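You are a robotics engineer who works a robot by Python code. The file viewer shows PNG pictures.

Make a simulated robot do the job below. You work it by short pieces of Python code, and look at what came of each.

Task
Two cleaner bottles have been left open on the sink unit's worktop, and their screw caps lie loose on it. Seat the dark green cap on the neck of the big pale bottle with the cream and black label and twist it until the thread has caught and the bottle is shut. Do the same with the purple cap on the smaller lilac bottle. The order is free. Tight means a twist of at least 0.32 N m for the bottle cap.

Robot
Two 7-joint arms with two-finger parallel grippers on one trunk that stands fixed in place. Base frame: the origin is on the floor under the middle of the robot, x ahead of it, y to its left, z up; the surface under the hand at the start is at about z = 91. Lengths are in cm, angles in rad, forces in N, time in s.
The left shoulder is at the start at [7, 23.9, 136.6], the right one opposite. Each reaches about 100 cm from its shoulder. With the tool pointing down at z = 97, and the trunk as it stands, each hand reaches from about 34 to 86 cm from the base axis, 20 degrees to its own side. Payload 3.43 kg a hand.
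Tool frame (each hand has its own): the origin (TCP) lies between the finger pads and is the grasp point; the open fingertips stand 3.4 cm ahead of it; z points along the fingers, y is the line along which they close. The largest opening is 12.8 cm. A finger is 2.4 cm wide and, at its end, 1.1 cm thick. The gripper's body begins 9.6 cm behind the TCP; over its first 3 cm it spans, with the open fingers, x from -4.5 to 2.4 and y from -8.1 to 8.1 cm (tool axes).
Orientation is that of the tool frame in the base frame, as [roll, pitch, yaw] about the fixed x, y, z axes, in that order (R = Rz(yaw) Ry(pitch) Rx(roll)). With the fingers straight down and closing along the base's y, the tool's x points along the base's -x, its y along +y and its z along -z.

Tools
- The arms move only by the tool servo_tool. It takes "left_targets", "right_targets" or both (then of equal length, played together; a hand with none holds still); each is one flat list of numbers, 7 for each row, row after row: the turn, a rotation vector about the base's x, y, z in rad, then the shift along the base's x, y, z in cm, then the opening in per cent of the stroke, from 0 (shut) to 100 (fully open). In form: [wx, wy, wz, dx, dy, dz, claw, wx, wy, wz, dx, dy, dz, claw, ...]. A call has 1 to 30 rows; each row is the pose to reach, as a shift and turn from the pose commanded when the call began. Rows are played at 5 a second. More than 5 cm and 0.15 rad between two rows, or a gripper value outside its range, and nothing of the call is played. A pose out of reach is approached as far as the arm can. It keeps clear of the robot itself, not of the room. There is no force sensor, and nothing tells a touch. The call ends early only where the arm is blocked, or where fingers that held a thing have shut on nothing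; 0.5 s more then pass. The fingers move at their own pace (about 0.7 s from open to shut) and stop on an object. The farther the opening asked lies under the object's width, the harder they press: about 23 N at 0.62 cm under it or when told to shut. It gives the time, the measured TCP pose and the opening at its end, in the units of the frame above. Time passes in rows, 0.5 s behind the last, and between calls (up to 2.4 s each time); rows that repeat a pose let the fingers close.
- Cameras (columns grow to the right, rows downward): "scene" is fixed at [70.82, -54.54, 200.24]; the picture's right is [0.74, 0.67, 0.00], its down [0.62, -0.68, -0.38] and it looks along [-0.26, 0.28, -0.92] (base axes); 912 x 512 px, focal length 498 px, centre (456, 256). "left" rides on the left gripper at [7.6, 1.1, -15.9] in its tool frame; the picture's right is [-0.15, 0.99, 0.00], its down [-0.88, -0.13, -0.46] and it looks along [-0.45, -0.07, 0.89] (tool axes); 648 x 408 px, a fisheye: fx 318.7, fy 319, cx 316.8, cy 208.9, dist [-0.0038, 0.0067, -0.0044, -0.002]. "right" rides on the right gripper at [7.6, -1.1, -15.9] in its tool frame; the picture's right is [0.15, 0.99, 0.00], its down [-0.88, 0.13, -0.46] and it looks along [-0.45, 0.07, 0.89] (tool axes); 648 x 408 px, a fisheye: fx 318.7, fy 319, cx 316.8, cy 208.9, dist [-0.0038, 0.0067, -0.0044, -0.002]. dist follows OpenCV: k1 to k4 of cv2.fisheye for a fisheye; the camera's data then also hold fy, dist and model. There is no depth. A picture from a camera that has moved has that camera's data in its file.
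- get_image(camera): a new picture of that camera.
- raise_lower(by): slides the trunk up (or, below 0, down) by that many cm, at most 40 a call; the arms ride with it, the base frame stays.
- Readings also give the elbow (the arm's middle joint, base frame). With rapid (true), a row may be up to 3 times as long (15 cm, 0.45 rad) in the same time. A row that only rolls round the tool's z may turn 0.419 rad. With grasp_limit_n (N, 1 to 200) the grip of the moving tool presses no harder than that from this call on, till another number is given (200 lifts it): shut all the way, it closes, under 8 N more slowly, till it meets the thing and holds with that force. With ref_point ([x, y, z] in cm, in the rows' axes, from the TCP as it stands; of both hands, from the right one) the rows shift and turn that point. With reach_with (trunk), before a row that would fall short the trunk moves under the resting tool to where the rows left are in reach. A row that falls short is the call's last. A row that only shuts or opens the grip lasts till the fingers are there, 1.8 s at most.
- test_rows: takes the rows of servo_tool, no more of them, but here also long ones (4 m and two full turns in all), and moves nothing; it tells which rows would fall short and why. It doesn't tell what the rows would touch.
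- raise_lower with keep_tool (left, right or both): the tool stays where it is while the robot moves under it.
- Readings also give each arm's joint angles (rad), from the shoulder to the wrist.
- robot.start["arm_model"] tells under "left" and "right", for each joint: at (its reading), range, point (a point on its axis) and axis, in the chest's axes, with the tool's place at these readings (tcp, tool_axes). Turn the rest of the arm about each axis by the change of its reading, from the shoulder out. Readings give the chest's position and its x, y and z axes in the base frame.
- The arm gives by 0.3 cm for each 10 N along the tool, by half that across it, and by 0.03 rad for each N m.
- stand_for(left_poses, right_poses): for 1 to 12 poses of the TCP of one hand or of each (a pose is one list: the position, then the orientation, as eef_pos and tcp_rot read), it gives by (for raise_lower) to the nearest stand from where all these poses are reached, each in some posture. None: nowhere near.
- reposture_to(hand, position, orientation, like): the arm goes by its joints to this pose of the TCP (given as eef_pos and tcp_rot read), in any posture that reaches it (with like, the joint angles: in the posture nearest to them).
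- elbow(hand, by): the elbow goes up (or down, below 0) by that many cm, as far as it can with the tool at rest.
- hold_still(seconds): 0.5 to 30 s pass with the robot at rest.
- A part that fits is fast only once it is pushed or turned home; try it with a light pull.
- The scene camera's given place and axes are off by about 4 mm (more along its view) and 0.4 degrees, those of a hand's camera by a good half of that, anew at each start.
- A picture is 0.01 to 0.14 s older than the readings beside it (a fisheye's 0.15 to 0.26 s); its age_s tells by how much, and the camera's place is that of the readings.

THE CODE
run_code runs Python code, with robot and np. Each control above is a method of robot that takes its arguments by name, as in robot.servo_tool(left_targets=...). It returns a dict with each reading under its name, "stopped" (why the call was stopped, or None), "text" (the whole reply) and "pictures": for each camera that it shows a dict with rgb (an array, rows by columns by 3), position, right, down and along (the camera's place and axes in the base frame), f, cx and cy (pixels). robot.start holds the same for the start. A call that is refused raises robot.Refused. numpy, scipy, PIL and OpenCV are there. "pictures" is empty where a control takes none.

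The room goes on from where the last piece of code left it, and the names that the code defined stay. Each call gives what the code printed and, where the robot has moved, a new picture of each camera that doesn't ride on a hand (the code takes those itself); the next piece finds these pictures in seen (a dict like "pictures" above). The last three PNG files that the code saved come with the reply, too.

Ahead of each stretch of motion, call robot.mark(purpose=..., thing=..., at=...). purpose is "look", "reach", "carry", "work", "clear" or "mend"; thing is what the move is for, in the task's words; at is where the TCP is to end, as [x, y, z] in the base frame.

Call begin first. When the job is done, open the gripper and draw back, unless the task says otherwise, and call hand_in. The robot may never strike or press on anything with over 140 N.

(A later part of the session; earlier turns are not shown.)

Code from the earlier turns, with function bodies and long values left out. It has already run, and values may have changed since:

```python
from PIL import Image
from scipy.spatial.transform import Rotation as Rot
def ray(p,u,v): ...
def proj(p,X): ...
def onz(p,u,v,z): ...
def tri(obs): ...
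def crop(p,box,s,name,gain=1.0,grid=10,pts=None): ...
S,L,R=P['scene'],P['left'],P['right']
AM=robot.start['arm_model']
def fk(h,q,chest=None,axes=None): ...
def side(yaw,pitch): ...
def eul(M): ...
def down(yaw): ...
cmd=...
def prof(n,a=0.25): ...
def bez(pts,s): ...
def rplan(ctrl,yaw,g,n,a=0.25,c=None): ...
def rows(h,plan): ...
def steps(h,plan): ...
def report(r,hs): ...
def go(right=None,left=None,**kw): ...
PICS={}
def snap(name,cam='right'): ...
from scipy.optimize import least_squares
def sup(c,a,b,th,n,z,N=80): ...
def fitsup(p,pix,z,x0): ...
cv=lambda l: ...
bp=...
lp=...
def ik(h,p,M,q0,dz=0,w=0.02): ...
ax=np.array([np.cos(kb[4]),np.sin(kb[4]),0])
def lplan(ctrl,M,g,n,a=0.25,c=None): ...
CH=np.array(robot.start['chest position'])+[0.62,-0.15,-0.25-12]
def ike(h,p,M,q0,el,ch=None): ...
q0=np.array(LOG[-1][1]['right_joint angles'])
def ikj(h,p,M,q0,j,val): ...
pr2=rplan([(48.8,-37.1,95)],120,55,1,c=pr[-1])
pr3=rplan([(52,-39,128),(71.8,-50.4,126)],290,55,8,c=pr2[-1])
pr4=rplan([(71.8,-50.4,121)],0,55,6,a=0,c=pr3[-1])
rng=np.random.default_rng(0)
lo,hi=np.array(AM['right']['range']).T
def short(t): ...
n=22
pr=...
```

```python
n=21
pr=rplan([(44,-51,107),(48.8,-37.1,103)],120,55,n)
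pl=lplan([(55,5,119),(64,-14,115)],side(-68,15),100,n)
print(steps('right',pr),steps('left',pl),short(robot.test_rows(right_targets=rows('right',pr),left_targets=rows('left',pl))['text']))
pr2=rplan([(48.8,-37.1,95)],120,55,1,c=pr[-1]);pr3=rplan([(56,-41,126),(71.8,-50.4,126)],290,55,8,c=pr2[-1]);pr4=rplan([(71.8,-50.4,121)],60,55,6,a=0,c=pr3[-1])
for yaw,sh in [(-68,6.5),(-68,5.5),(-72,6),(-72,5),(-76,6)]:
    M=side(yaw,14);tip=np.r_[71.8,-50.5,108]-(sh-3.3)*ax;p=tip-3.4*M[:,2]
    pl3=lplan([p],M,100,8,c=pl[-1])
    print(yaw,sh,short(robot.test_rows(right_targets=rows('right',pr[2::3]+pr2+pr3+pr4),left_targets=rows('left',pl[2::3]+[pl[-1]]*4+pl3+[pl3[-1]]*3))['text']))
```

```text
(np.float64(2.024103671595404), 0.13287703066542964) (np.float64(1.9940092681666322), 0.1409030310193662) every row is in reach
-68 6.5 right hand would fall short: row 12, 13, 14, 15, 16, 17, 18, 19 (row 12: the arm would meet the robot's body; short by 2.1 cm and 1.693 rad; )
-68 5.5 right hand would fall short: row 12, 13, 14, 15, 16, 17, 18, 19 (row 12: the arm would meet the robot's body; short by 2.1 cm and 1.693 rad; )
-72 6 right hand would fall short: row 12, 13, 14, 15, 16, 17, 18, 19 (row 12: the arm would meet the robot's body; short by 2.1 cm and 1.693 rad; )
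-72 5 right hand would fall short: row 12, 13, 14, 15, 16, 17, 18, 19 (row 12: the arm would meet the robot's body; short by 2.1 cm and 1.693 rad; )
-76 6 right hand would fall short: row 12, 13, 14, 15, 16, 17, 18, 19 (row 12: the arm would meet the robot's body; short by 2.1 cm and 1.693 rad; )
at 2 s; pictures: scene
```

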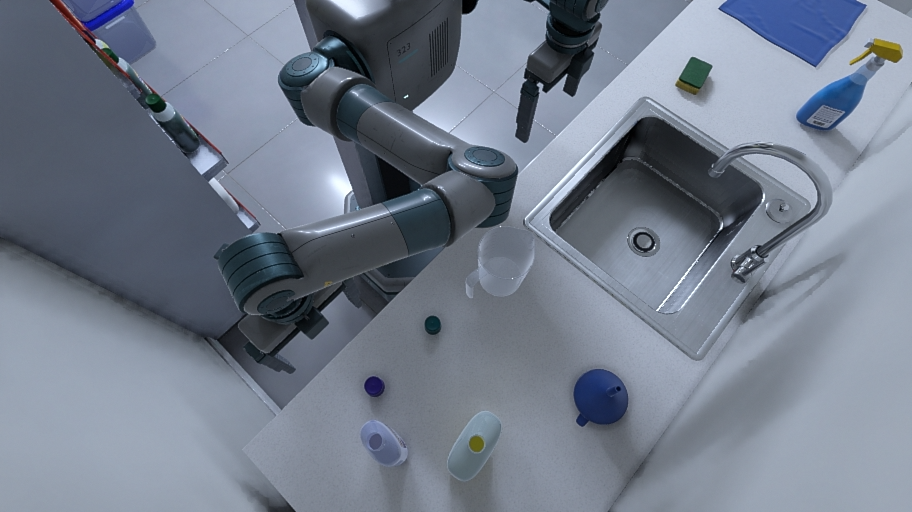

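```python
def rows(h,plan):
    c=cmd[h];o=[]
    for w in plan:
        rv=Rot.from_matrix(w['R']@c['R'].T).as_rotvec()
        if 'yaw' in w and 'yaw' in c and abs(w['yaw']-c['yaw'])>170: rv=np.array([0,0,np.radians(w['yaw']-c['yaw'])])
        o+=list(rv)+list(w['p']-c['p'])+[float(np.clip(w['g'],0,100))]
    return [float(x) for x in o]
for y0,yaw,sh in [(290,-72,5),(305,-76,5.5),(320,-76,5),(335,-80,6)]:
    pr3=rplan([(56,-41,126),(71.8,-50.4,126)],y0,55,8,c=pr2[-1]);pr4=rplan([(71.8,-50.4,121)],0,55,6,a=0,c=pr3[-1])
    M=side(yaw,14);tip=np.r_[71.8,-50.5,108]-(sh-3.3)*ax;p=tip-3.4*M[:,2]
    pl3=lplan([p],M,100,8,c=pl[-1])
    print(y0,yaw,sh,short(robot.test_rows(right_targets=rows('right',pr[2::3]+pr2+pr3+pr4),left_targets=rows('left',pl[2::3]+[pl[-1]]*4+pl3+[pl3[-1]]*3))['text']))
for w in pl[::4]: print(w['p'],w['p']-23.6*w['R'][:,2],w['p']+w['R']@[7.6,1.1,-15.9])
```

```text
290 -72 5 every row is in reach
305 -76 5.5 every row is in reach
320 -76 5 left hand would fall short: row 19, 20, 21, 22 (row 19: joint 2 at its end (1 is at the shoulder); short by 0.5 cm and 0.0 rad; the last pose is in reach with the trunk moved by -5.0 cm; with reach_with the robot looks for a place from which the rows are in reach)
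335 -80 6 left hand would fall short: row 19, 20, 21 (row 19: joint 2 at its end (1 is at the shoulder); short by 0.4 cm and 0.0 rad; the last pose is in reach with the trunk moved by -5.0 cm; with reach_with the robot looks for a place from which the rows are in reach) | right hand would fall short: row 15, 16, 17 (row 15: joint 3, 7 at its end (1 is at the shoulder); short by 0.8 cm and 0.087 rad; )
[ 44.38  -0.15 129.57] [ 44.52  -0.01 153.17] [ 36.86   0.95 145.51]
[ 47.59   0.83 126.5 ] [ 50.01   5.55 149.5 ] [ 41.64   3.29 142.94]
[ 53.52  -0.4  121.46] [ 56.87  12.48 140.95] [ 49.43   5.26 137.68]
[ 58.73  -5.13 117.83] [ 58.93  13.95 131.71] [ 54.89   3.88 132.52]
[ 62.67 -11.34 115.62] [ 56.92  10.06 123.73] [ 57.51   0.1  128.05]
[ 64. -14. 115.] [ 55.46   7.14 121.11] [ 57.96  -2.   126.46]
at 2 s; pictures: scene
```

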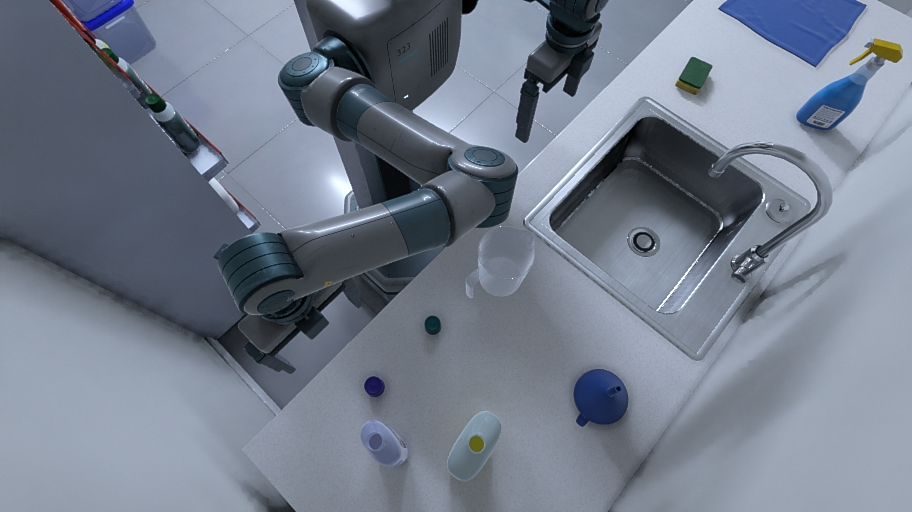

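```python
robot.mark(purpose='reach',thing='dark green cap',at=[48.8,-37.1,96])
r=go(pr,pl)
p=snap('r2');crop(p,(0,0,648,408),2,'r.png',1.3,grid=50)
p=snap('l2','left');crop(p,(0,0,648,408),2,'l.png',1.1,grid=50)
```

```text
right t 8.7 pos [48.67, -36.75, 103.18] err [-0.13  0.35  0.18] rot err mrad [-0.57 -1.01  2.2 ] open 7.18 
  q [2.281, -0.3, 2.421, 2.14, 1.159, 0.784, -0.319] elbow [40.02, -13.07, 149.78] chest [0.5, 0.08, 124.62] stopped None
left t 8.7 pos [63.82, -14.02, 114.98] err [-0.18 -0.02 -0.02] rot err mrad [ 3.63 -3.76  2.78] open 12.81 
  q [1.97, 0.314, -2.204, 1.887, -0.756, -0.354, -0.489] elbow [46.12, 34.68, 138.63] chest [0.5, 0.08, 124.62] stopped None
at 9 s; pictures: scene, r.png, l.png
```

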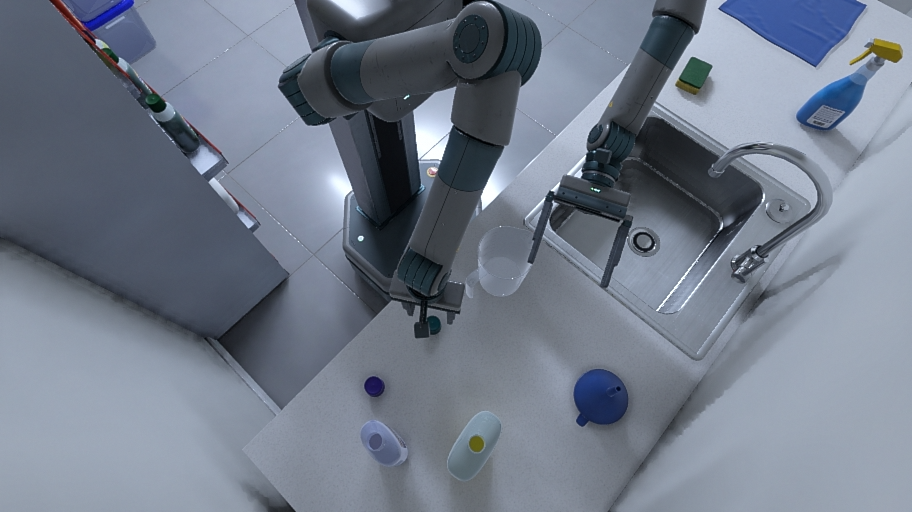

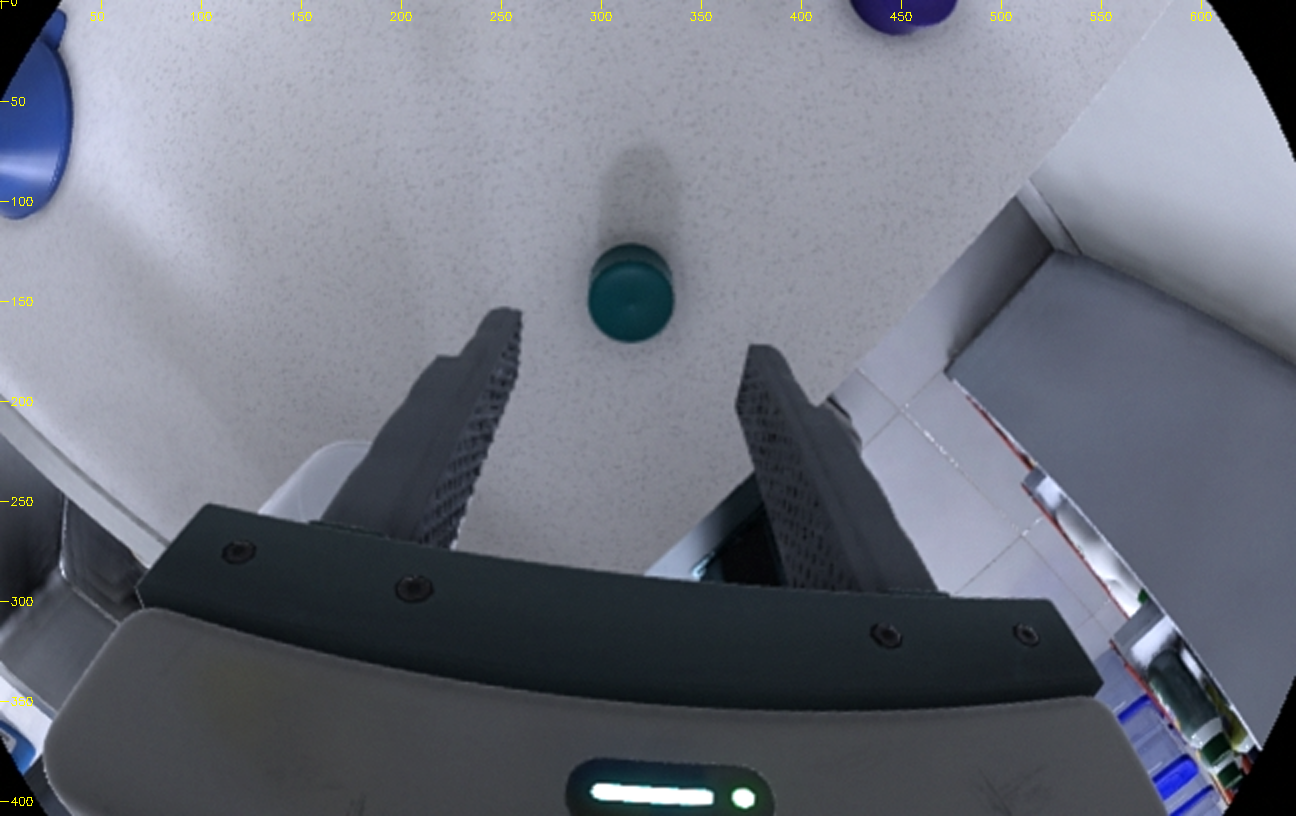

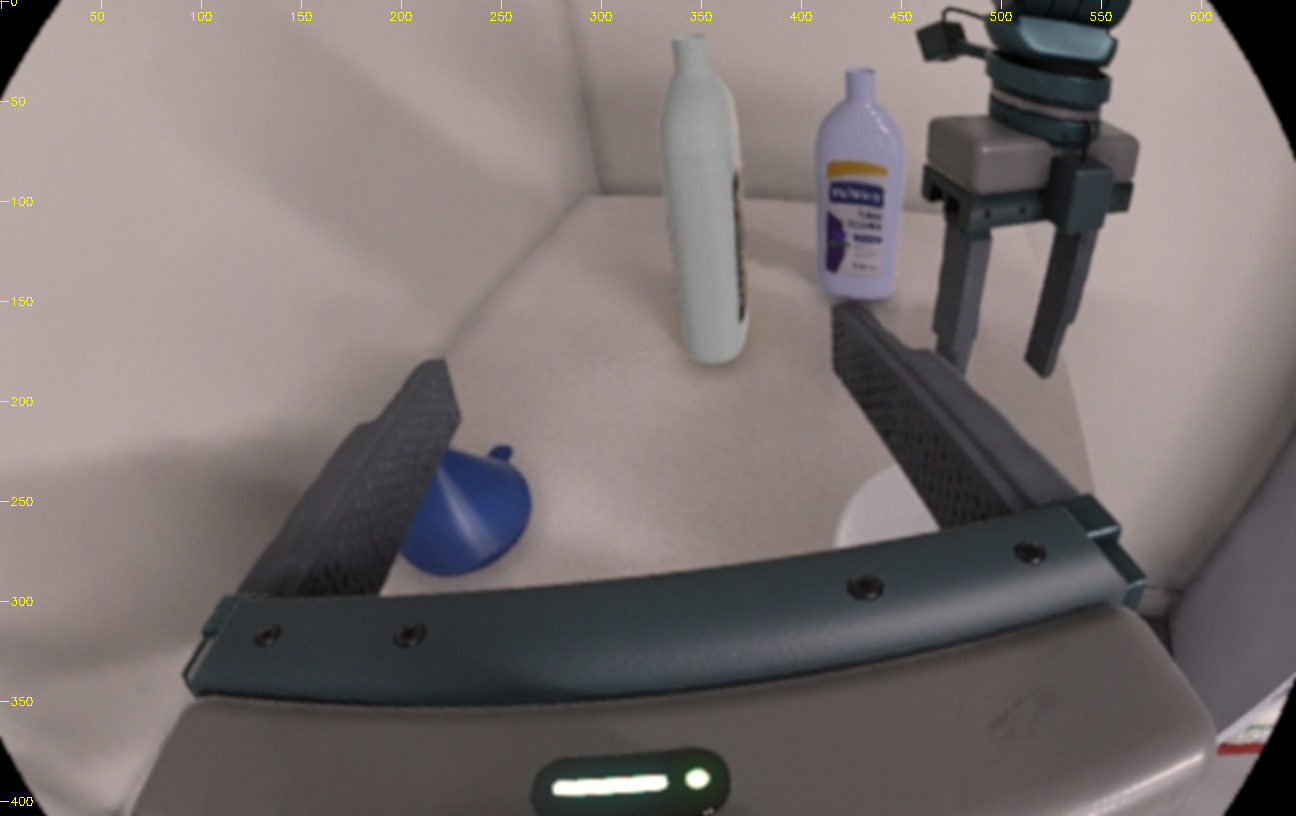

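```python
for k in ['r0','r1','r2','l0','l1','l2']:
    p=PICS[k];print(k,p['tcp'],p['Rt'].T@(p['position']-p['tcp']),(p['Rt'].T@p['along']).round(4).tolist(),(p['Rt'].T@p['right']).round(4).tolist())
r=robot.get_image(camera='right');print(r['text'])
snap('s2','scene')
crop(PICS['r2'],(230,110,400,220),7,'a.png',1.5)
crop(PICS['l2'],(320,5,460,85),9,'b.png',1.2)
a=crop(PICS['r1'],(190,140,240,200),10,None,1.4);b=crop(PICS['r1'],(390,165,440,225),10,None,1.4)
c=crop(PICS['l2'],(195,165,245,225),10,None,1.2);d=crop(PICS['l2'],(400,140,450,200),10,None,1.2)
Image.fromarray(np.vstack([np.hstack([a,b]),np.hstack([c,d])])).save('c.png')
```

```text
r0 [ 43.76 -54.74 138.84] [  7.53  -1.03 -16.25] [-0.4499, 0.067, 0.8906] [0.1482, 0.9889, 0.0005]
r1 [ 43.7  -54.7  126.92] [  7.76  -1.09 -16.12] [-0.4499, 0.0646, 0.8908] [0.1475, 0.989, 0.0028]
r2 [ 48.67 -36.75 103.18] [  7.8   -1.09 -15.88] [-0.4526, 0.068, 0.8891] [0.148, 0.989, -0.0002]
l0 [ 44.25  -0.21 141.7 ] [  7.56   1.33 -15.91] [-0.4513, -0.069, 0.8896] [-0.1469, 0.9891, 0.0022]
l1 [ 44.33  -0.1  129.76] [  7.68   1.11 -15.91] [-0.4509, -0.0676, 0.8899] [-0.1464, 0.9892, 0.001]
l2 [ 63.82 -14.02 114.98] [  7.76   0.9  -15.98] [-0.4517, -0.0675, 0.8896] [-0.1467, 0.9892, 0.0006]
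taken
at 9 s; pictures: a.png, b.png, c.png
```

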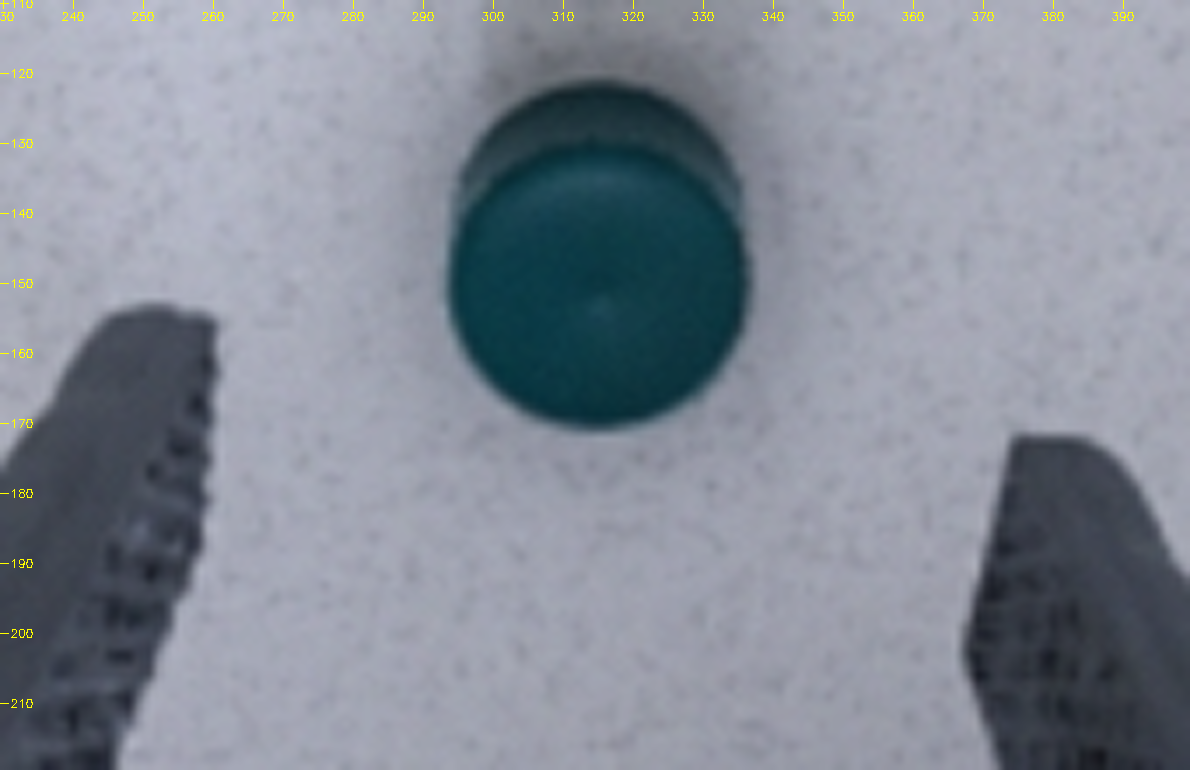

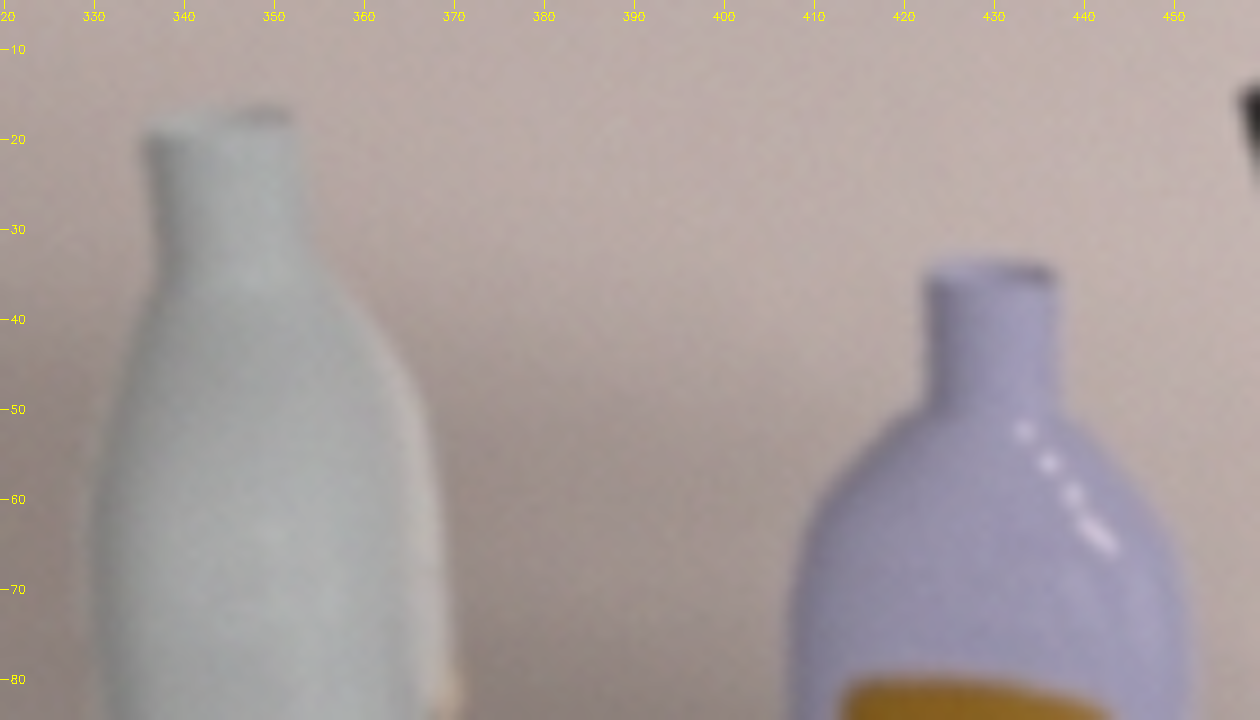

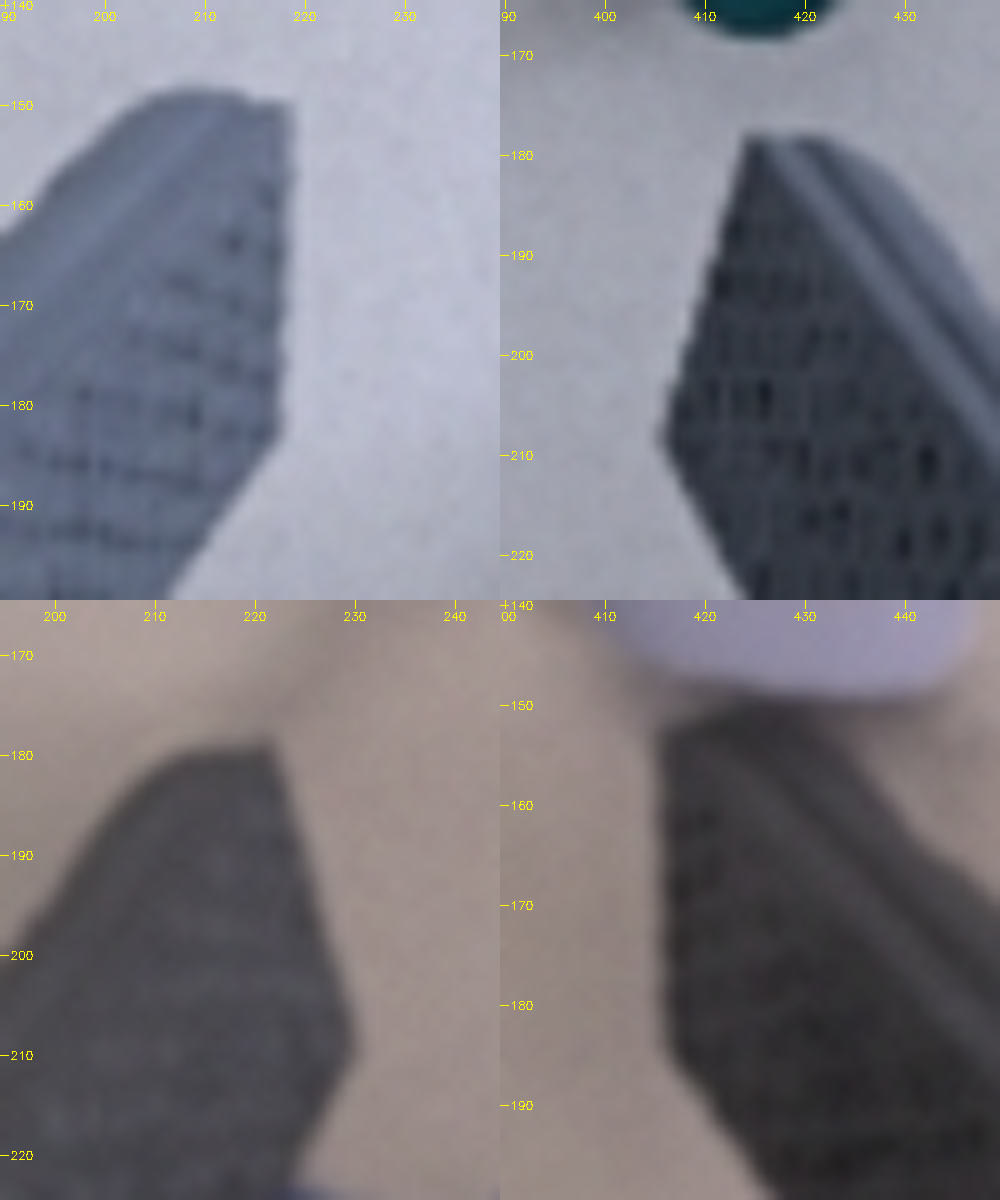

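```python
for k in ['r0','r1','l0','l1']: print(k,PICS[k]['position'])
from scipy.ndimage import map_coordinates, gaussian_filter
def contour(p,c,rmax,angs=None,N=24,sign=1):
    g=gaussian_filter(p['rgb'].astype(float).mean(2),0.5);o=[]
    for a in (np.linspace(0,2*np.pi,N,endpoint=False) if angs is None else np.radians(angs)):
        rr=np.arange(rmax*0.35,rmax,0.1);v=map_coordinates(g,[c[1]+rr*np.sin(a),c[0]+rr*np.cos(a)],order=3,mode='nearest')
        d=np.gradient(v)*sign if sign else abs(np.gradient(v));i=np.argmax(d);o.append((c[0]+rr[i]*np.cos(a),c[1]+rr[i]*np.sin(a)))
    return np.array(o)
MOUNT={}
for cam,ks in (('right',['r0','r1','r2']),('left',['l0','l1','l2'])):
    Rm=Rot.from_matrix([PICS[k]['Rt'].T@np.c_[PICS[k]['right'],PICS[k]['down'],PICS[k]['along']] for k in ks]).mean().as_matrix()
    MOUNT[cam]=(np.array([7.6,-1.1 if cam=='right' else 1.1,-15.9]),Rm)
def toolpose(p):
    t,Rm=MOUNT[p['cam']];Rc=np.c_[p['right'],p['down'],p['along']]@Rm.T
    Rt=Rot.from_matrix([Rc,p['Rt']]).mean().as_matrix();return (p['tcp']+p['position']-Rt@t)/2,Rt
def mk(p,pos,Rc):
    q={k:p[k] for k in p if k in('f','fy','cx','cy','dist','model','rgb')};q.update(position=pos,right=Rc[:,0],down=Rc[:,1],along=Rc[:,2]);return q
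rv=lambda v:Rot.from_rotvec(v).as_matrix()
def toolcam(cam,V):
    t,Rm=MOUNT[cam];m=V['m_'+cam];return mk(PICS[cam[0]+'0'],t+m[:3],rv(m[3:])@Rm)
def camof(k,V):
    p=PICS[k]
    if p['cam']=='scene':
        m=V['m_scene'];return mk(p,p['position']+m[:3],rv(m[3:])@np.c_[p['right'],p['down'],p['along']])
    if 'tp' not in p: p['tp']=toolpose(p)
    T,Rt=p['tp'];e=V.get('e_'+k,np.zeros(6));T=T+e[:3];Rt=rv(e[3:])@Rt
    t,Rm=MOUNT[p['cam']];m=V['m_'+p['cam']];return mk(p,T+Rt@(t+m[:3]),Rt@rv(m[3:])@Rm)
TT=np.linspace(0,2*np.pi,72,endpoint=False);DD=np.c_[np.cos(np.linspace(0,2*np.pi,120,endpoint=False)),np.sin(np.linspace(0,2*np.pi,120,endpoint=False))]
def circ(x,y,z,r): return np.c_[x+r*np.cos(TT),y+r*np.sin(TT),np.full(len(TT),z)]
def capmodel(x,y,z0,r,h,up=1): return np.vstack([circ(x,y,z0,r),circ(x,y,z0+up*(h-0.15),r),circ(x,y,z0+up*h,r-0.15)])
def hulld(cam,X,pix): return (pix@DD.T-(proj(cam,X)@DD.T).max(0)).max(1)
CAPOBS=[]
for k in ['s0','r0','r1','r2','l0','l1']:
    for n,c in (('green',(48.8,-37.1,93.2)),('purple',(48.8,-55.05,93.2))):
        if (k,n)==('r2','purple'): continue
        p=PICS[k];u=proj(p,c)[0];rm=p['f']*3.3/np.linalg.norm(p['position']-c)
        for i in range(2): C=contour(p,u,rm);u=C.mean(0)
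        CAPOBS.append((k,n,C))
PT={'bigneck':[('s0',476.3,443.7),('l2',343.8,18.0)],
    'lilneck':[('r0',256,220),('l2',429.4,34.6),('l0',53.3,247),('s0',373.7,440.8)],
    'corner':[('r0',187.5,55.5),('r1',162,56.7),('l0',35.5,144.5)]}
PTW={'corner':1.2}
FING=[('right',12.8,[(1.2,-1,218.9,149.8),(-1.2,-1,217.8,183.3),(1.2,1,413.9,177.6),(-1.2,1,405.2,208.8)]),
      ('right',7.18,[(1.2,-1,260.8,155),(-1.2,-1,258.6,189),(1.2,1,373.9,171.7),(-1.2,1,366.7,203.2)]),
      ('left',12.8,[(1.2,-1,222,178.6),(-1.2,-1,230.6,210),(1.2,1,415.3,151.7),(-1.2,1,416,185)])]
V=dict(m_scene=np.zeros(6),m_right=np.zeros(6),m_left=np.zeros(6),zt=np.array([91.5]),green=np.array([48.8,-37.1,1.8,2.4]),purple=np.array([48.8,-55,1.8,2.4]),
       bigneck=np.array([71.8,-50.4,119.]),lilneck=np.array([59.3,-61.1,115.]),corner=np.array([37.5,-81,91.5]),fing=np.zeros(3))
SIG=dict(m_scene=[.4,.4,.7,.007,.007,.007],m_right=[.22,.22,.3,.004,.004,.004],m_left=[.22,.22,.3,.004,.004,.004],fing=[.1,.05,.07])
def addpic(k):
    V['e_'+k]=np.zeros(6);SIG['e_'+k]=[.08]*3+[.001]*3
for k in ['r0','r1','r2','l0','l1','l2']: addpic(k)
EXTRA=[]
def resid(V,verbose=False):
    o=[];cams={}
    def C(k):
        if k not in cams: cams[k]=camof(k,V)
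        return cams[k]
    def add(n,r,s):
        o.append(np.ravel(r)/s)
        if verbose: print(n,np.ravel(r) if np.size(r)<9 else ('rms',np.sqrt(np.mean(r**2)).round(2),'mean',np.mean(r).round(2)))
    for k,n,pix in CAPOBS:
        c=V[n];add((k,n),hulld(C(k),capmodel(c[0],c[1],V['zt'][0],c[2],c[3]),pix),0.7)
    for n,ob in PT.items():
        for k,u,v in ob: add((k,n),proj(C(k),V[n][:3])[0]-[u,v],PTW.get(n,0.6))
    add('cz',V['corner'][2]-V['zt'],0.1)
    for cam,op,l in FING:
        l=np.array(l);f=V['fing'];X=np.c_[l[:,0]+np.sign(l[:,0])*f[0],l[:,1]*(op/2+f[1]),np.full(len(l),3.4+f[2])];add((cam,op),proj(toolcam(cam,V),X)-l[:,2:],0.7)
    for f in EXTRA: f(V,C,add)
    for k,s in SIG.items(): o.append(V[k]/np.array(s))
    return np.concatenate(o)
def BA(verbose=True):
    ks=list(V);ix=np.cumsum([0]+[len(V[k]) for k in ks]);un=lambda x:{k:x[ix[i]:ix[i+1]] for i,k in enumerate(ks)}
    s=least_squares(lambda x:resid(un(x)),np.concatenate([V[k] for k in ks]),x_scale='jac',loss='soft_l1',f_scale=2,max_nfev=25)
    V.update(un(s.x));sd=un(np.sqrt(np.diag(np.linalg.pinv(s.jac.T@s.jac))))
    if verbose: resid(V,True)
    for k in ks:
        if len(V[k])==6 and k[1]=='_':
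            if verbose or k[0]=='m': print(k,V[k][:3],1000*V[k][3:])
        else: print(k,V[k],'+-',sd[k])
BA()
```

```text
r0 [ 36.21 -55.79 155.08]
r1 [ 35.96 -55.84 143.04]
l0 [ 36.7    1.08 157.62]
l1 [ 36.66   0.96 145.68]
('s0', 'green') ('rms', np.float64(0.23), 'mean', np.float64(-0.02))
('s0', 'purple') ('rms', np.float64(0.24), 'mean', np.float64(0.1))
('r0', 'green') ('rms', np.float64(0.19), 'mean', np.float64(-0.0))
('r0', 'purple') ('rms', np.float64(0.28), 'mean', np.float64(0.1))
('r1', 'green') ('rms', np.float64(0.27), 'mean', np.float64(0.08))
('r1', 'purple') ('rms', np.float64(0.28), 'mean', np.float64(0.09))
('r2', 'green') ('rms', np.float64(0.47), 'mean', np.float64(0.16))
('l0', 'green') ('rms', np.float64(0.29), 'mean', np.float64(-0.26))
('l0', 'purple') ('rms', np.float64(0.31), 'mean', np.float64(-0.23))
('l1', 'green') ('rms', np.float64(0.26), 'mean', np.float64(-0.19))
('l1', 'purple') ('rms', np.float64(0.26), 'mean', np.float64(-0.16))
('s0', 'bigneck') [-0. -0.]
('l2', 'bigneck') [-0.  0.]
('r0', 'lilneck') [ 0.24 -0.2 ]
('l2', 'lilneck') [ 0.73 -0.1 ]
('l0', 'lilneck') [0.25 0.57]
('s0', 'lilneck') [0.1  0.45]
('r0', 'corner') [ 0.31 -0.15]
('r1', 'corner') [-0.01  0.45]
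('l0', 'corner') [-0.91 -0.28]
cz [-0.01]
('right', 12.8) [-0.16  0.08 -0.17  0.09  0.28  0.32 -0.09  0.33]
('right', 7.18) [ 0.52 -0.03 -0.21 -0.26  0.09 -0.53 -0.41  0.36]
('left', 12.8) [-0.05  0.08  0.11 -0.48 -0.32  0.18 -0.15 -0.2 ]
m_scene [ 0.43 -0.07  0.26] [ 2.99 -3.93  0.08]
m_right [-0.03 -0.    0.18] [-2.61  1.11 -2.92]
m_left [ 0.22 -0.16 -0.05] [-2.37 -0.8  -0.82]
zt [91.1] +- [0.18]
green [ 48.97 -37.06   1.79   2.99] +- [0.06 0.07 0.02 0.11]
purple [ 48.94 -55.02   1.93   2.98] +- [0.08 0.08 0.02 0.11]
bigneck [ 72.19 -50.41 119.09] +- [0.11 0.15 0.15]
lilneck [ 59.66 -61.07 114.24] +- [0.1  0.11 0.14]
corner [ 37.76 -81.63  91.09] +- [0.19 0.24 0.2 ]
fing [-0.02  0.05 -0.01] +- [0.02 0.03 0.07]
e_r0 [-0.09  0.03 -0.03] [0.15 0.52 0.05]
e_r1 [0.06 0.   0.02] [-0.   -0.36  0.26]
e_r2 [ 0.03 -0.02 -0.05] [0.05 0.   0.  ]
e_l0 [0.05 0.02 0.01] [ 0.1  -0.25  0.34]
e_l1 [-0.01 -0.03  0.03] [-0.32  0.03 -0.14]
e_l2 [-0.07 -0.    0.01] [-0.06  0.01 -0.46]
at 9 s; pictures: none, as the robot has not moved
```

```python
def est(k):
    T,Rt=PICS[k].get('tp') or toolpose(PICS[k]);e=V.get('e_'+k,np.zeros(6));return T+e[:3],rv(e[3:])@Rt
print(est('r2')[0],est('l2')[0])
cmd['right']['p']=est('r2')[0];cmd['left']['p']=est('l2')[0]
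def hold(c,n,g=None): return [dict(c,g=c['g'] if g is None else g) for i in range(n)]
tg=(V['green'][0],V['green'][1],95.2)
robot.mark(purpose='reach',thing='dark green cap',at=[float(x) for x in tg])
pr=rplan([tg],120,50,7,a=0.35);pr+=hold(pr[-1],1,0)
r=go(pr)
p=snap('r3');crop(p,(200,100,440,270),5,'r.png',1.5)
p=snap('l3','left');crop(p,(400,60,620,290),4,'l.png',1.3)
```

```text
[ 48.73 -36.85 103.12] [ 63.84 -13.97 115.07]
right t 11.5 pos [48.77, -36.99, 95.16] err [-0.2   0.07 -0.04] rot err mrad [-1.3   2.24  2.2 ] open 3.58 
  q [2.155, -0.215, 2.524, 2.124, 1.34, 0.637, -0.457] elbow [43.65, -16.64, 145.65] chest [0.52, 0.08, 124.61] stopped None
at 12 s; pictures: scene, r.png, l.png
```

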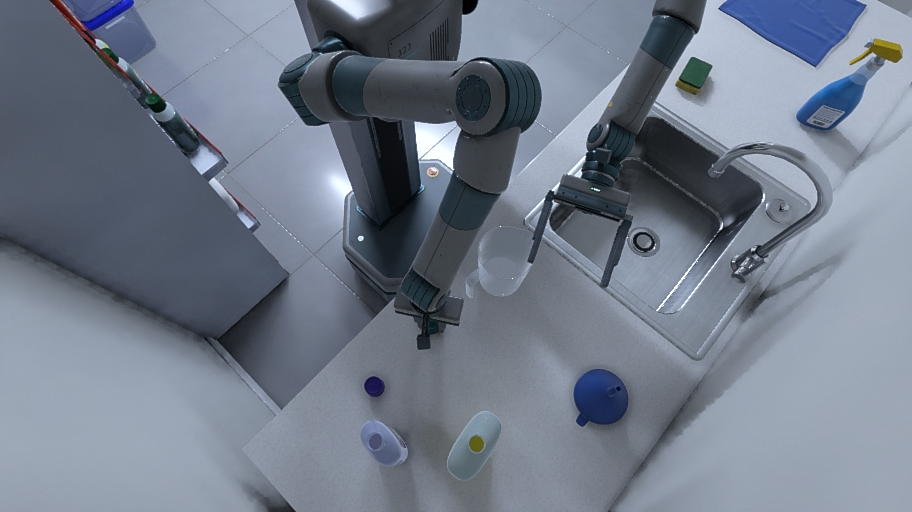

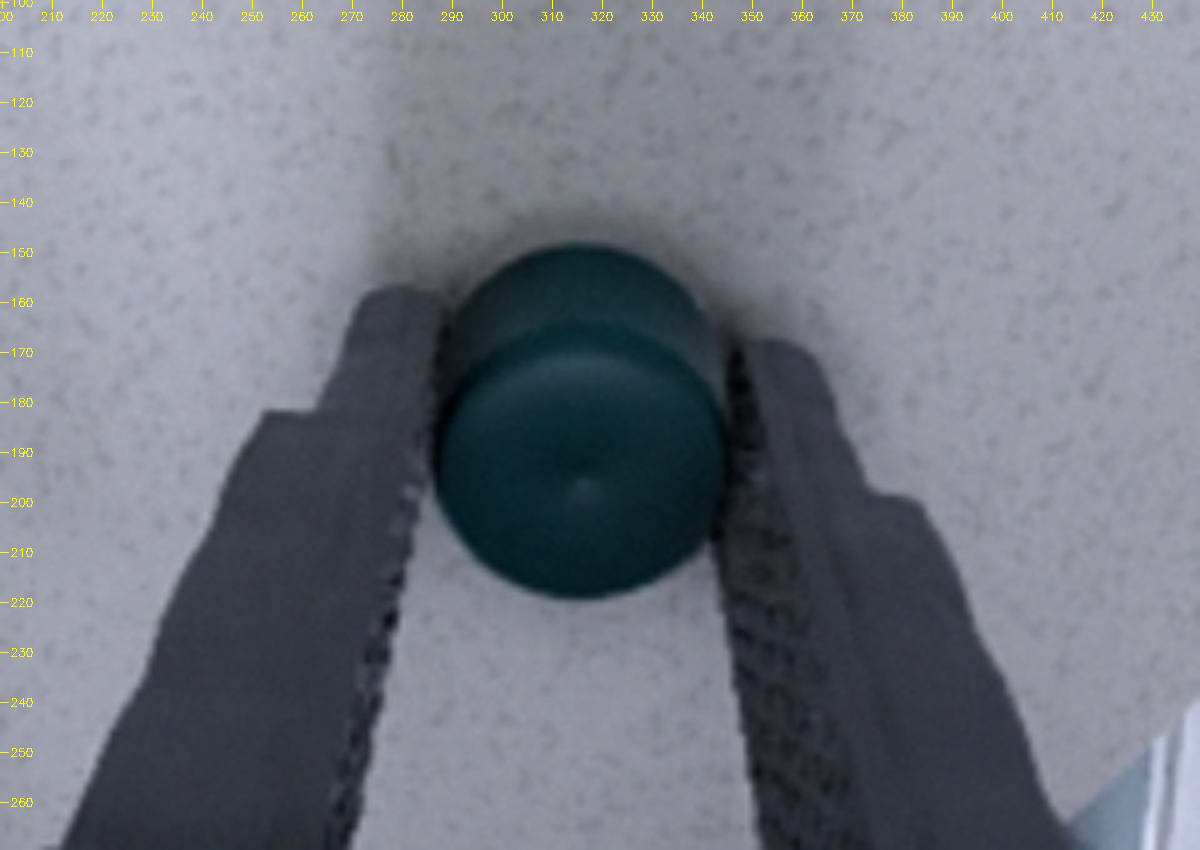

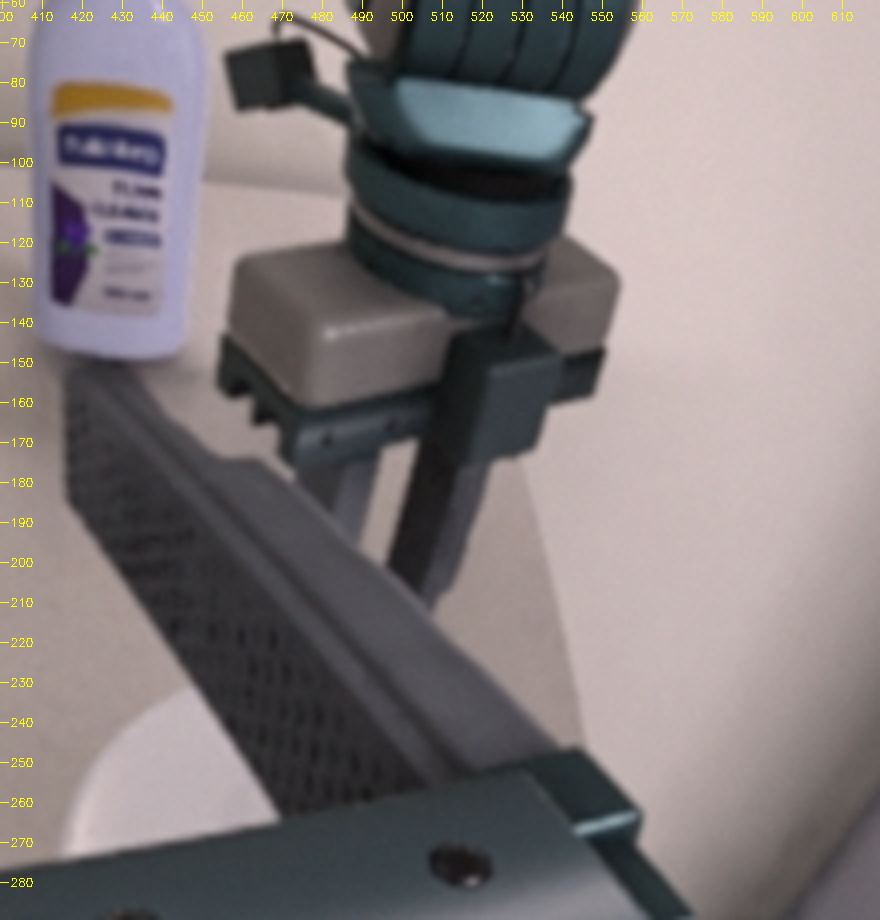

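```python
p=PICS['r3']
Cg=np.vstack([contour(p,(315.5,191),36,angs=np.arange(45,151,10)),contour(p,(316,176),36,angs=np.arange(215,331,10))])
V['gin']=np.array([0,0,4.1]);addpic('r3')
def ex_g(V,C,add):
    g=V['gin'];c=V['green'];add('gin',hulld(toolcam('right',V),capmodel(g[0],g[1],g[2],c[2],c[3],-1),Cg),0.7);add('gin y',g[1],0.03)
    T,Rt=PICS['r3']['tp'];e=V['e_r3'];X=T+e[:3]+rv(e[3:])@Rt@g
    add('gin world',[(X-np.r_[c[:2],0])[:2]@Rt[:2,0],X[2]-V['zt'][0]],0.03)
PICS['r3']['tp']=toolpose(PICS['r3']);EXTRA.append(ex_g);BA(False)
print(est('r3')[0])
kb,e=fitsup(camof('s0',V),bp,112,[71.7,-50.6,6,3,-1.25,2.6]);print(kb,np.degrees(kb[4]),e)
kl,e=fitsup(camof('s0',V),lp,107.5,[59,-61,4.6,2.7,-0.1,2.3]);print(kl,np.degrees(kl[4]),e)
def holdpose(c,k,yaw,pitch,back,z):
    M=side(yaw,pitch);d=side(yaw,0)[:,2];y=M[:,1];X=sup([0,0],*k[2:],0,N=2000);s=X@d;m=s<-back
    w=X[m]@y;tip=np.r_[c[:2],z]-back*d+y*(w.max()+w.min())/2
    print('width',w.max()-w.min(),'contacts at',s[m][w.argmax()],s[m][w.argmin()]);return tip-3.4*M[:,2],M
N=V['bigneck'];Y0=315
hov=np.r_[N[:2]+7.5*down(Y0)[:2,0],N[2]+4.1+3]
n=29
pr=rplan([(49.5,-38,108),(58,-43,125),hov],Y0,0,n,a=0.2)
for yaw,back in [(-74,2.4),(-72,2.0),(-72,2.4),(-70,2.0)]:
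    hp,M=holdpose(N,kb,yaw,14,back,109)
    pl=hold(cmd['left'],13)+lplan([hp-12*M[:,2],hp],M,90,n-13)
    print(hp,steps('right',pr),steps('left',pl),short(robot.test_rows(right_targets=rows('right',pr),left_targets=rows('left',pl))['text']))
    print(ik('left',hp,M,np.array([1.5,-.3,-1.8,.8,-1.5,0.1,0]),-12)[:2])
```

```text
m_scene [ 0.44 -0.07  0.21] [ 2.92 -3.97  0.28]
m_right [-0.05 -0.    0.24] [-2.7   0.8  -2.82]
m_left [ 0.21 -0.15 -0.02] [-1.95 -1.04 -0.91]
zt [91.08] +- [0.16]
green [ 48.99 -37.08   1.78   3.07] +- [0.06 0.06 0.02 0.1 ]
purple [ 48.97 -55.02   1.92   3.03] +- [0.08 0.07 0.02 0.11]
bigneck [ 72.2  -50.42 119.07] +- [0.11 0.14 0.15]
lilneck [ 59.68 -61.07 114.23] +- [0.1  0.1  0.14]
corner [ 37.8  -81.62  91.08] +- [0.19 0.22 0.19]
fing [-0.03  0.03 -0.02] +- [0.02 0.03 0.07]
gin [ 0.1  -0.    4.11] +- [0.06 0.02 0.16]
[ 48.83 -37.07  95.2 ]
[ 72.13 -50.35   6.02   3.12  -1.44   2.69] -82.5697113582479 0.08302509710556265
[ 59.69 -60.91   4.39   2.55  -0.09   2.45] -5.144549246796651 0.07697985159059785
width 6.076458954721548 contacts at -2.416591163802349 -2.4108567864180985
[ 70.93 -44.85 109.82] (np.float64(1.66947400996573), 0.1466543375932837) (np.float64(2.6787387242590035), 0.008846910204701198) every row is in reach
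(array([ 1.33, -0.38, -1.36,  0.7 , -1.22,  0.36, -0.75]), np.float64(0.00013271770001722956))
width 6.200861241772001 contacts at -2.014348921540375 -2.4937959104579037
[ 70.88 -45.27 109.82] (np.float64(1.66947400996573), 0.1466543375932837) (np.float64(2.7131069723136814), 0.0059967424046377315) every row is in reach
(array([ 1.36, -0.38, -1.43,  0.72, -1.25,  0.29, -0.63]), np.float64(0.00016390126218684712))
width 6.101302913947066 contacts at -2.411864019720431 -2.4937959104579037
[ 70.8  -44.88 109.82] (np.float64(1.66947400996573), 0.1466543375932837) (np.float64(2.6799113837259267), 0.0059967424046377315) every row is in reach
(array([ 1.35, -0.37, -1.42,  0.75, -1.31,  0.29, -0.58]), np.float64(8.837377889477403e-05))
width 6.24286844713664 contacts at -2.0213010215423948 -2.6617480722535665
[ 70.76 -45.3  109.82] (np.float64(1.66947400996573), 0.1466543375932837) (np.float64(2.715229989851428), 0.0032521960182886394) every row is in reach
(array([ 1.39, -0.37, -1.51,  0.76, -1.37,  0.22, -0.42]), np.float64(8.134876581344541e-05))
at 12 s; pictures: scene
```

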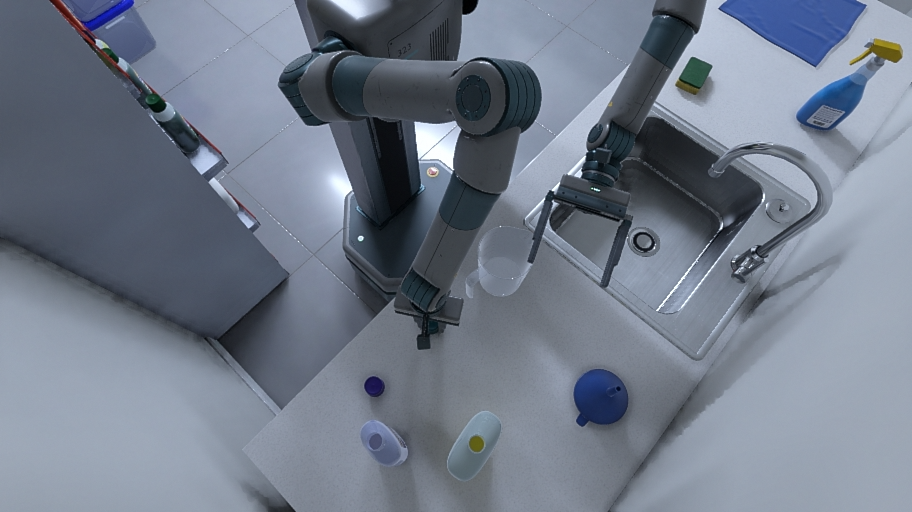

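```python
hp,M=holdpose(N,kb,-72,14,2.0,109)
pl=hold(cmd['left'],12)+lplan([hp-12*M[:,2],hp],M,80,n-12)
robot.mark(purpose='carry',thing='dark green cap to the neck of the big pale bottle',at=[float(N[0]),float(N[1]),121.0])
r=go(pr,pl)
p=snap('r4');crop(p,(180,100,460,300),4,'r.png',1.3)
p=snap('l4','left');crop(p,(0,0,648,408),2,'l.png',1.1,grid=50,pts=proj(camof('l4',V),np.vstack([sup(N,*kb[2:],z) for z in (109,92)])))
```

```text
width 6.200861241772001 contacts at -2.014348921540375 -2.4937959104579037
right t 18.6 pos [66.82, -45.29, 126.21] err [-0.08 -0.18  0.04] rot err mrad [ 1.83 -0.42 -1.2 ] open 3.58 
  q [2.396, 0.019, 2.487, 1.157, 0.426, 1.36, -2.972] elbow [37.94, -26.63, 154.16] chest [0.5, -0.18, 124.4] stopped None
left t 18.6 pos [70.81, -44.97, 109.72] err [-0.07  0.3  -0.1 ] rot err mrad [ 4.21 -1.88 -3.15] open 10.21 
  q [1.421, -0.368, -1.573, 0.735, -1.016, 0.229, -0.719] elbow [45.45, 5.43, 118.92] chest [0.5, -0.18, 124.4] stopped None
at 19 s; pictures: scene, r.png, l.png
```

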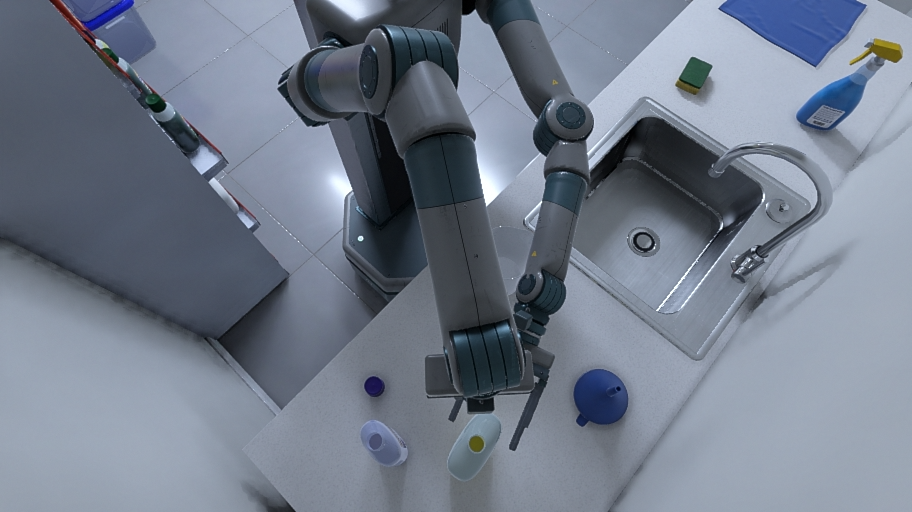

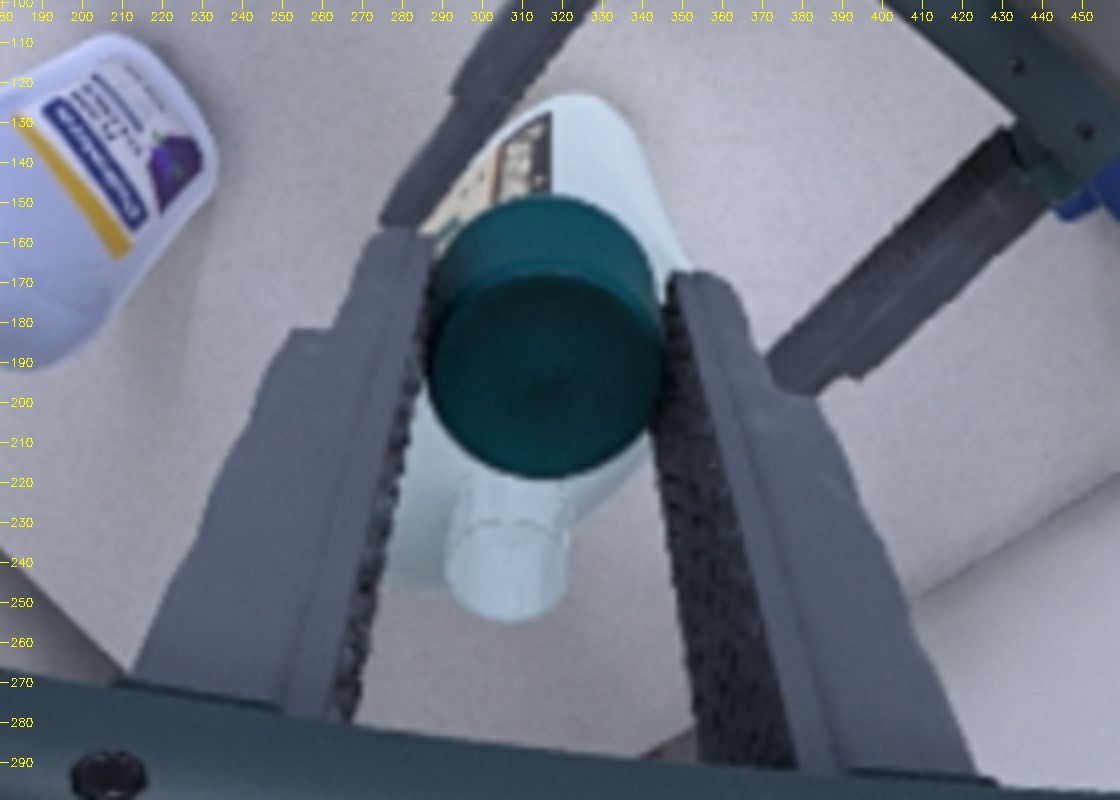

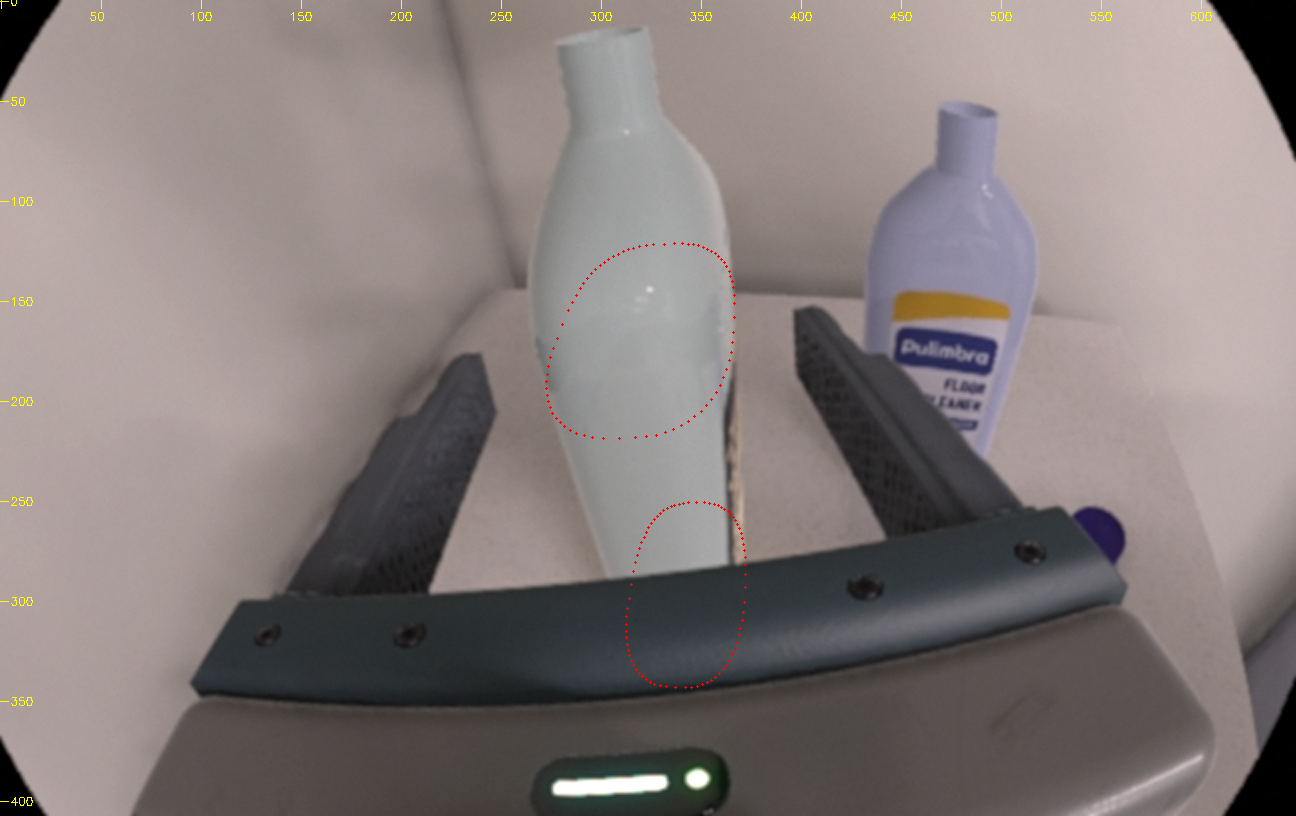

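```python
snap('s4','scene')
crop(PICS['r4'],(280,215,335,265),16,'a.png',1.1,grid=5,pts=proj(camof('r4',V),circ(*N,1.4)))
crop(PICS['l4'],(265,0,345,70),12,'b.png',1.2,grid=5,pts=proj(camof('l4',V),np.vstack([circ(*N,1.4),circ(N[0],N[1],N[2]-2.5,1.4)])))
crop(PICS['l4'],(455,40,515,100),12,'c.png',1.2,grid=5,pts=proj(camof('l4',V),circ(*V['lilneck'],1.35)))
T,Rt=est('l4');print(T,Rt.T@(hp-T))
```

```text
[ 70.78 -44.93 109.76] [0.15 0.02 0.33]
at 19 s; pictures: a.png, b.png, c.png
```

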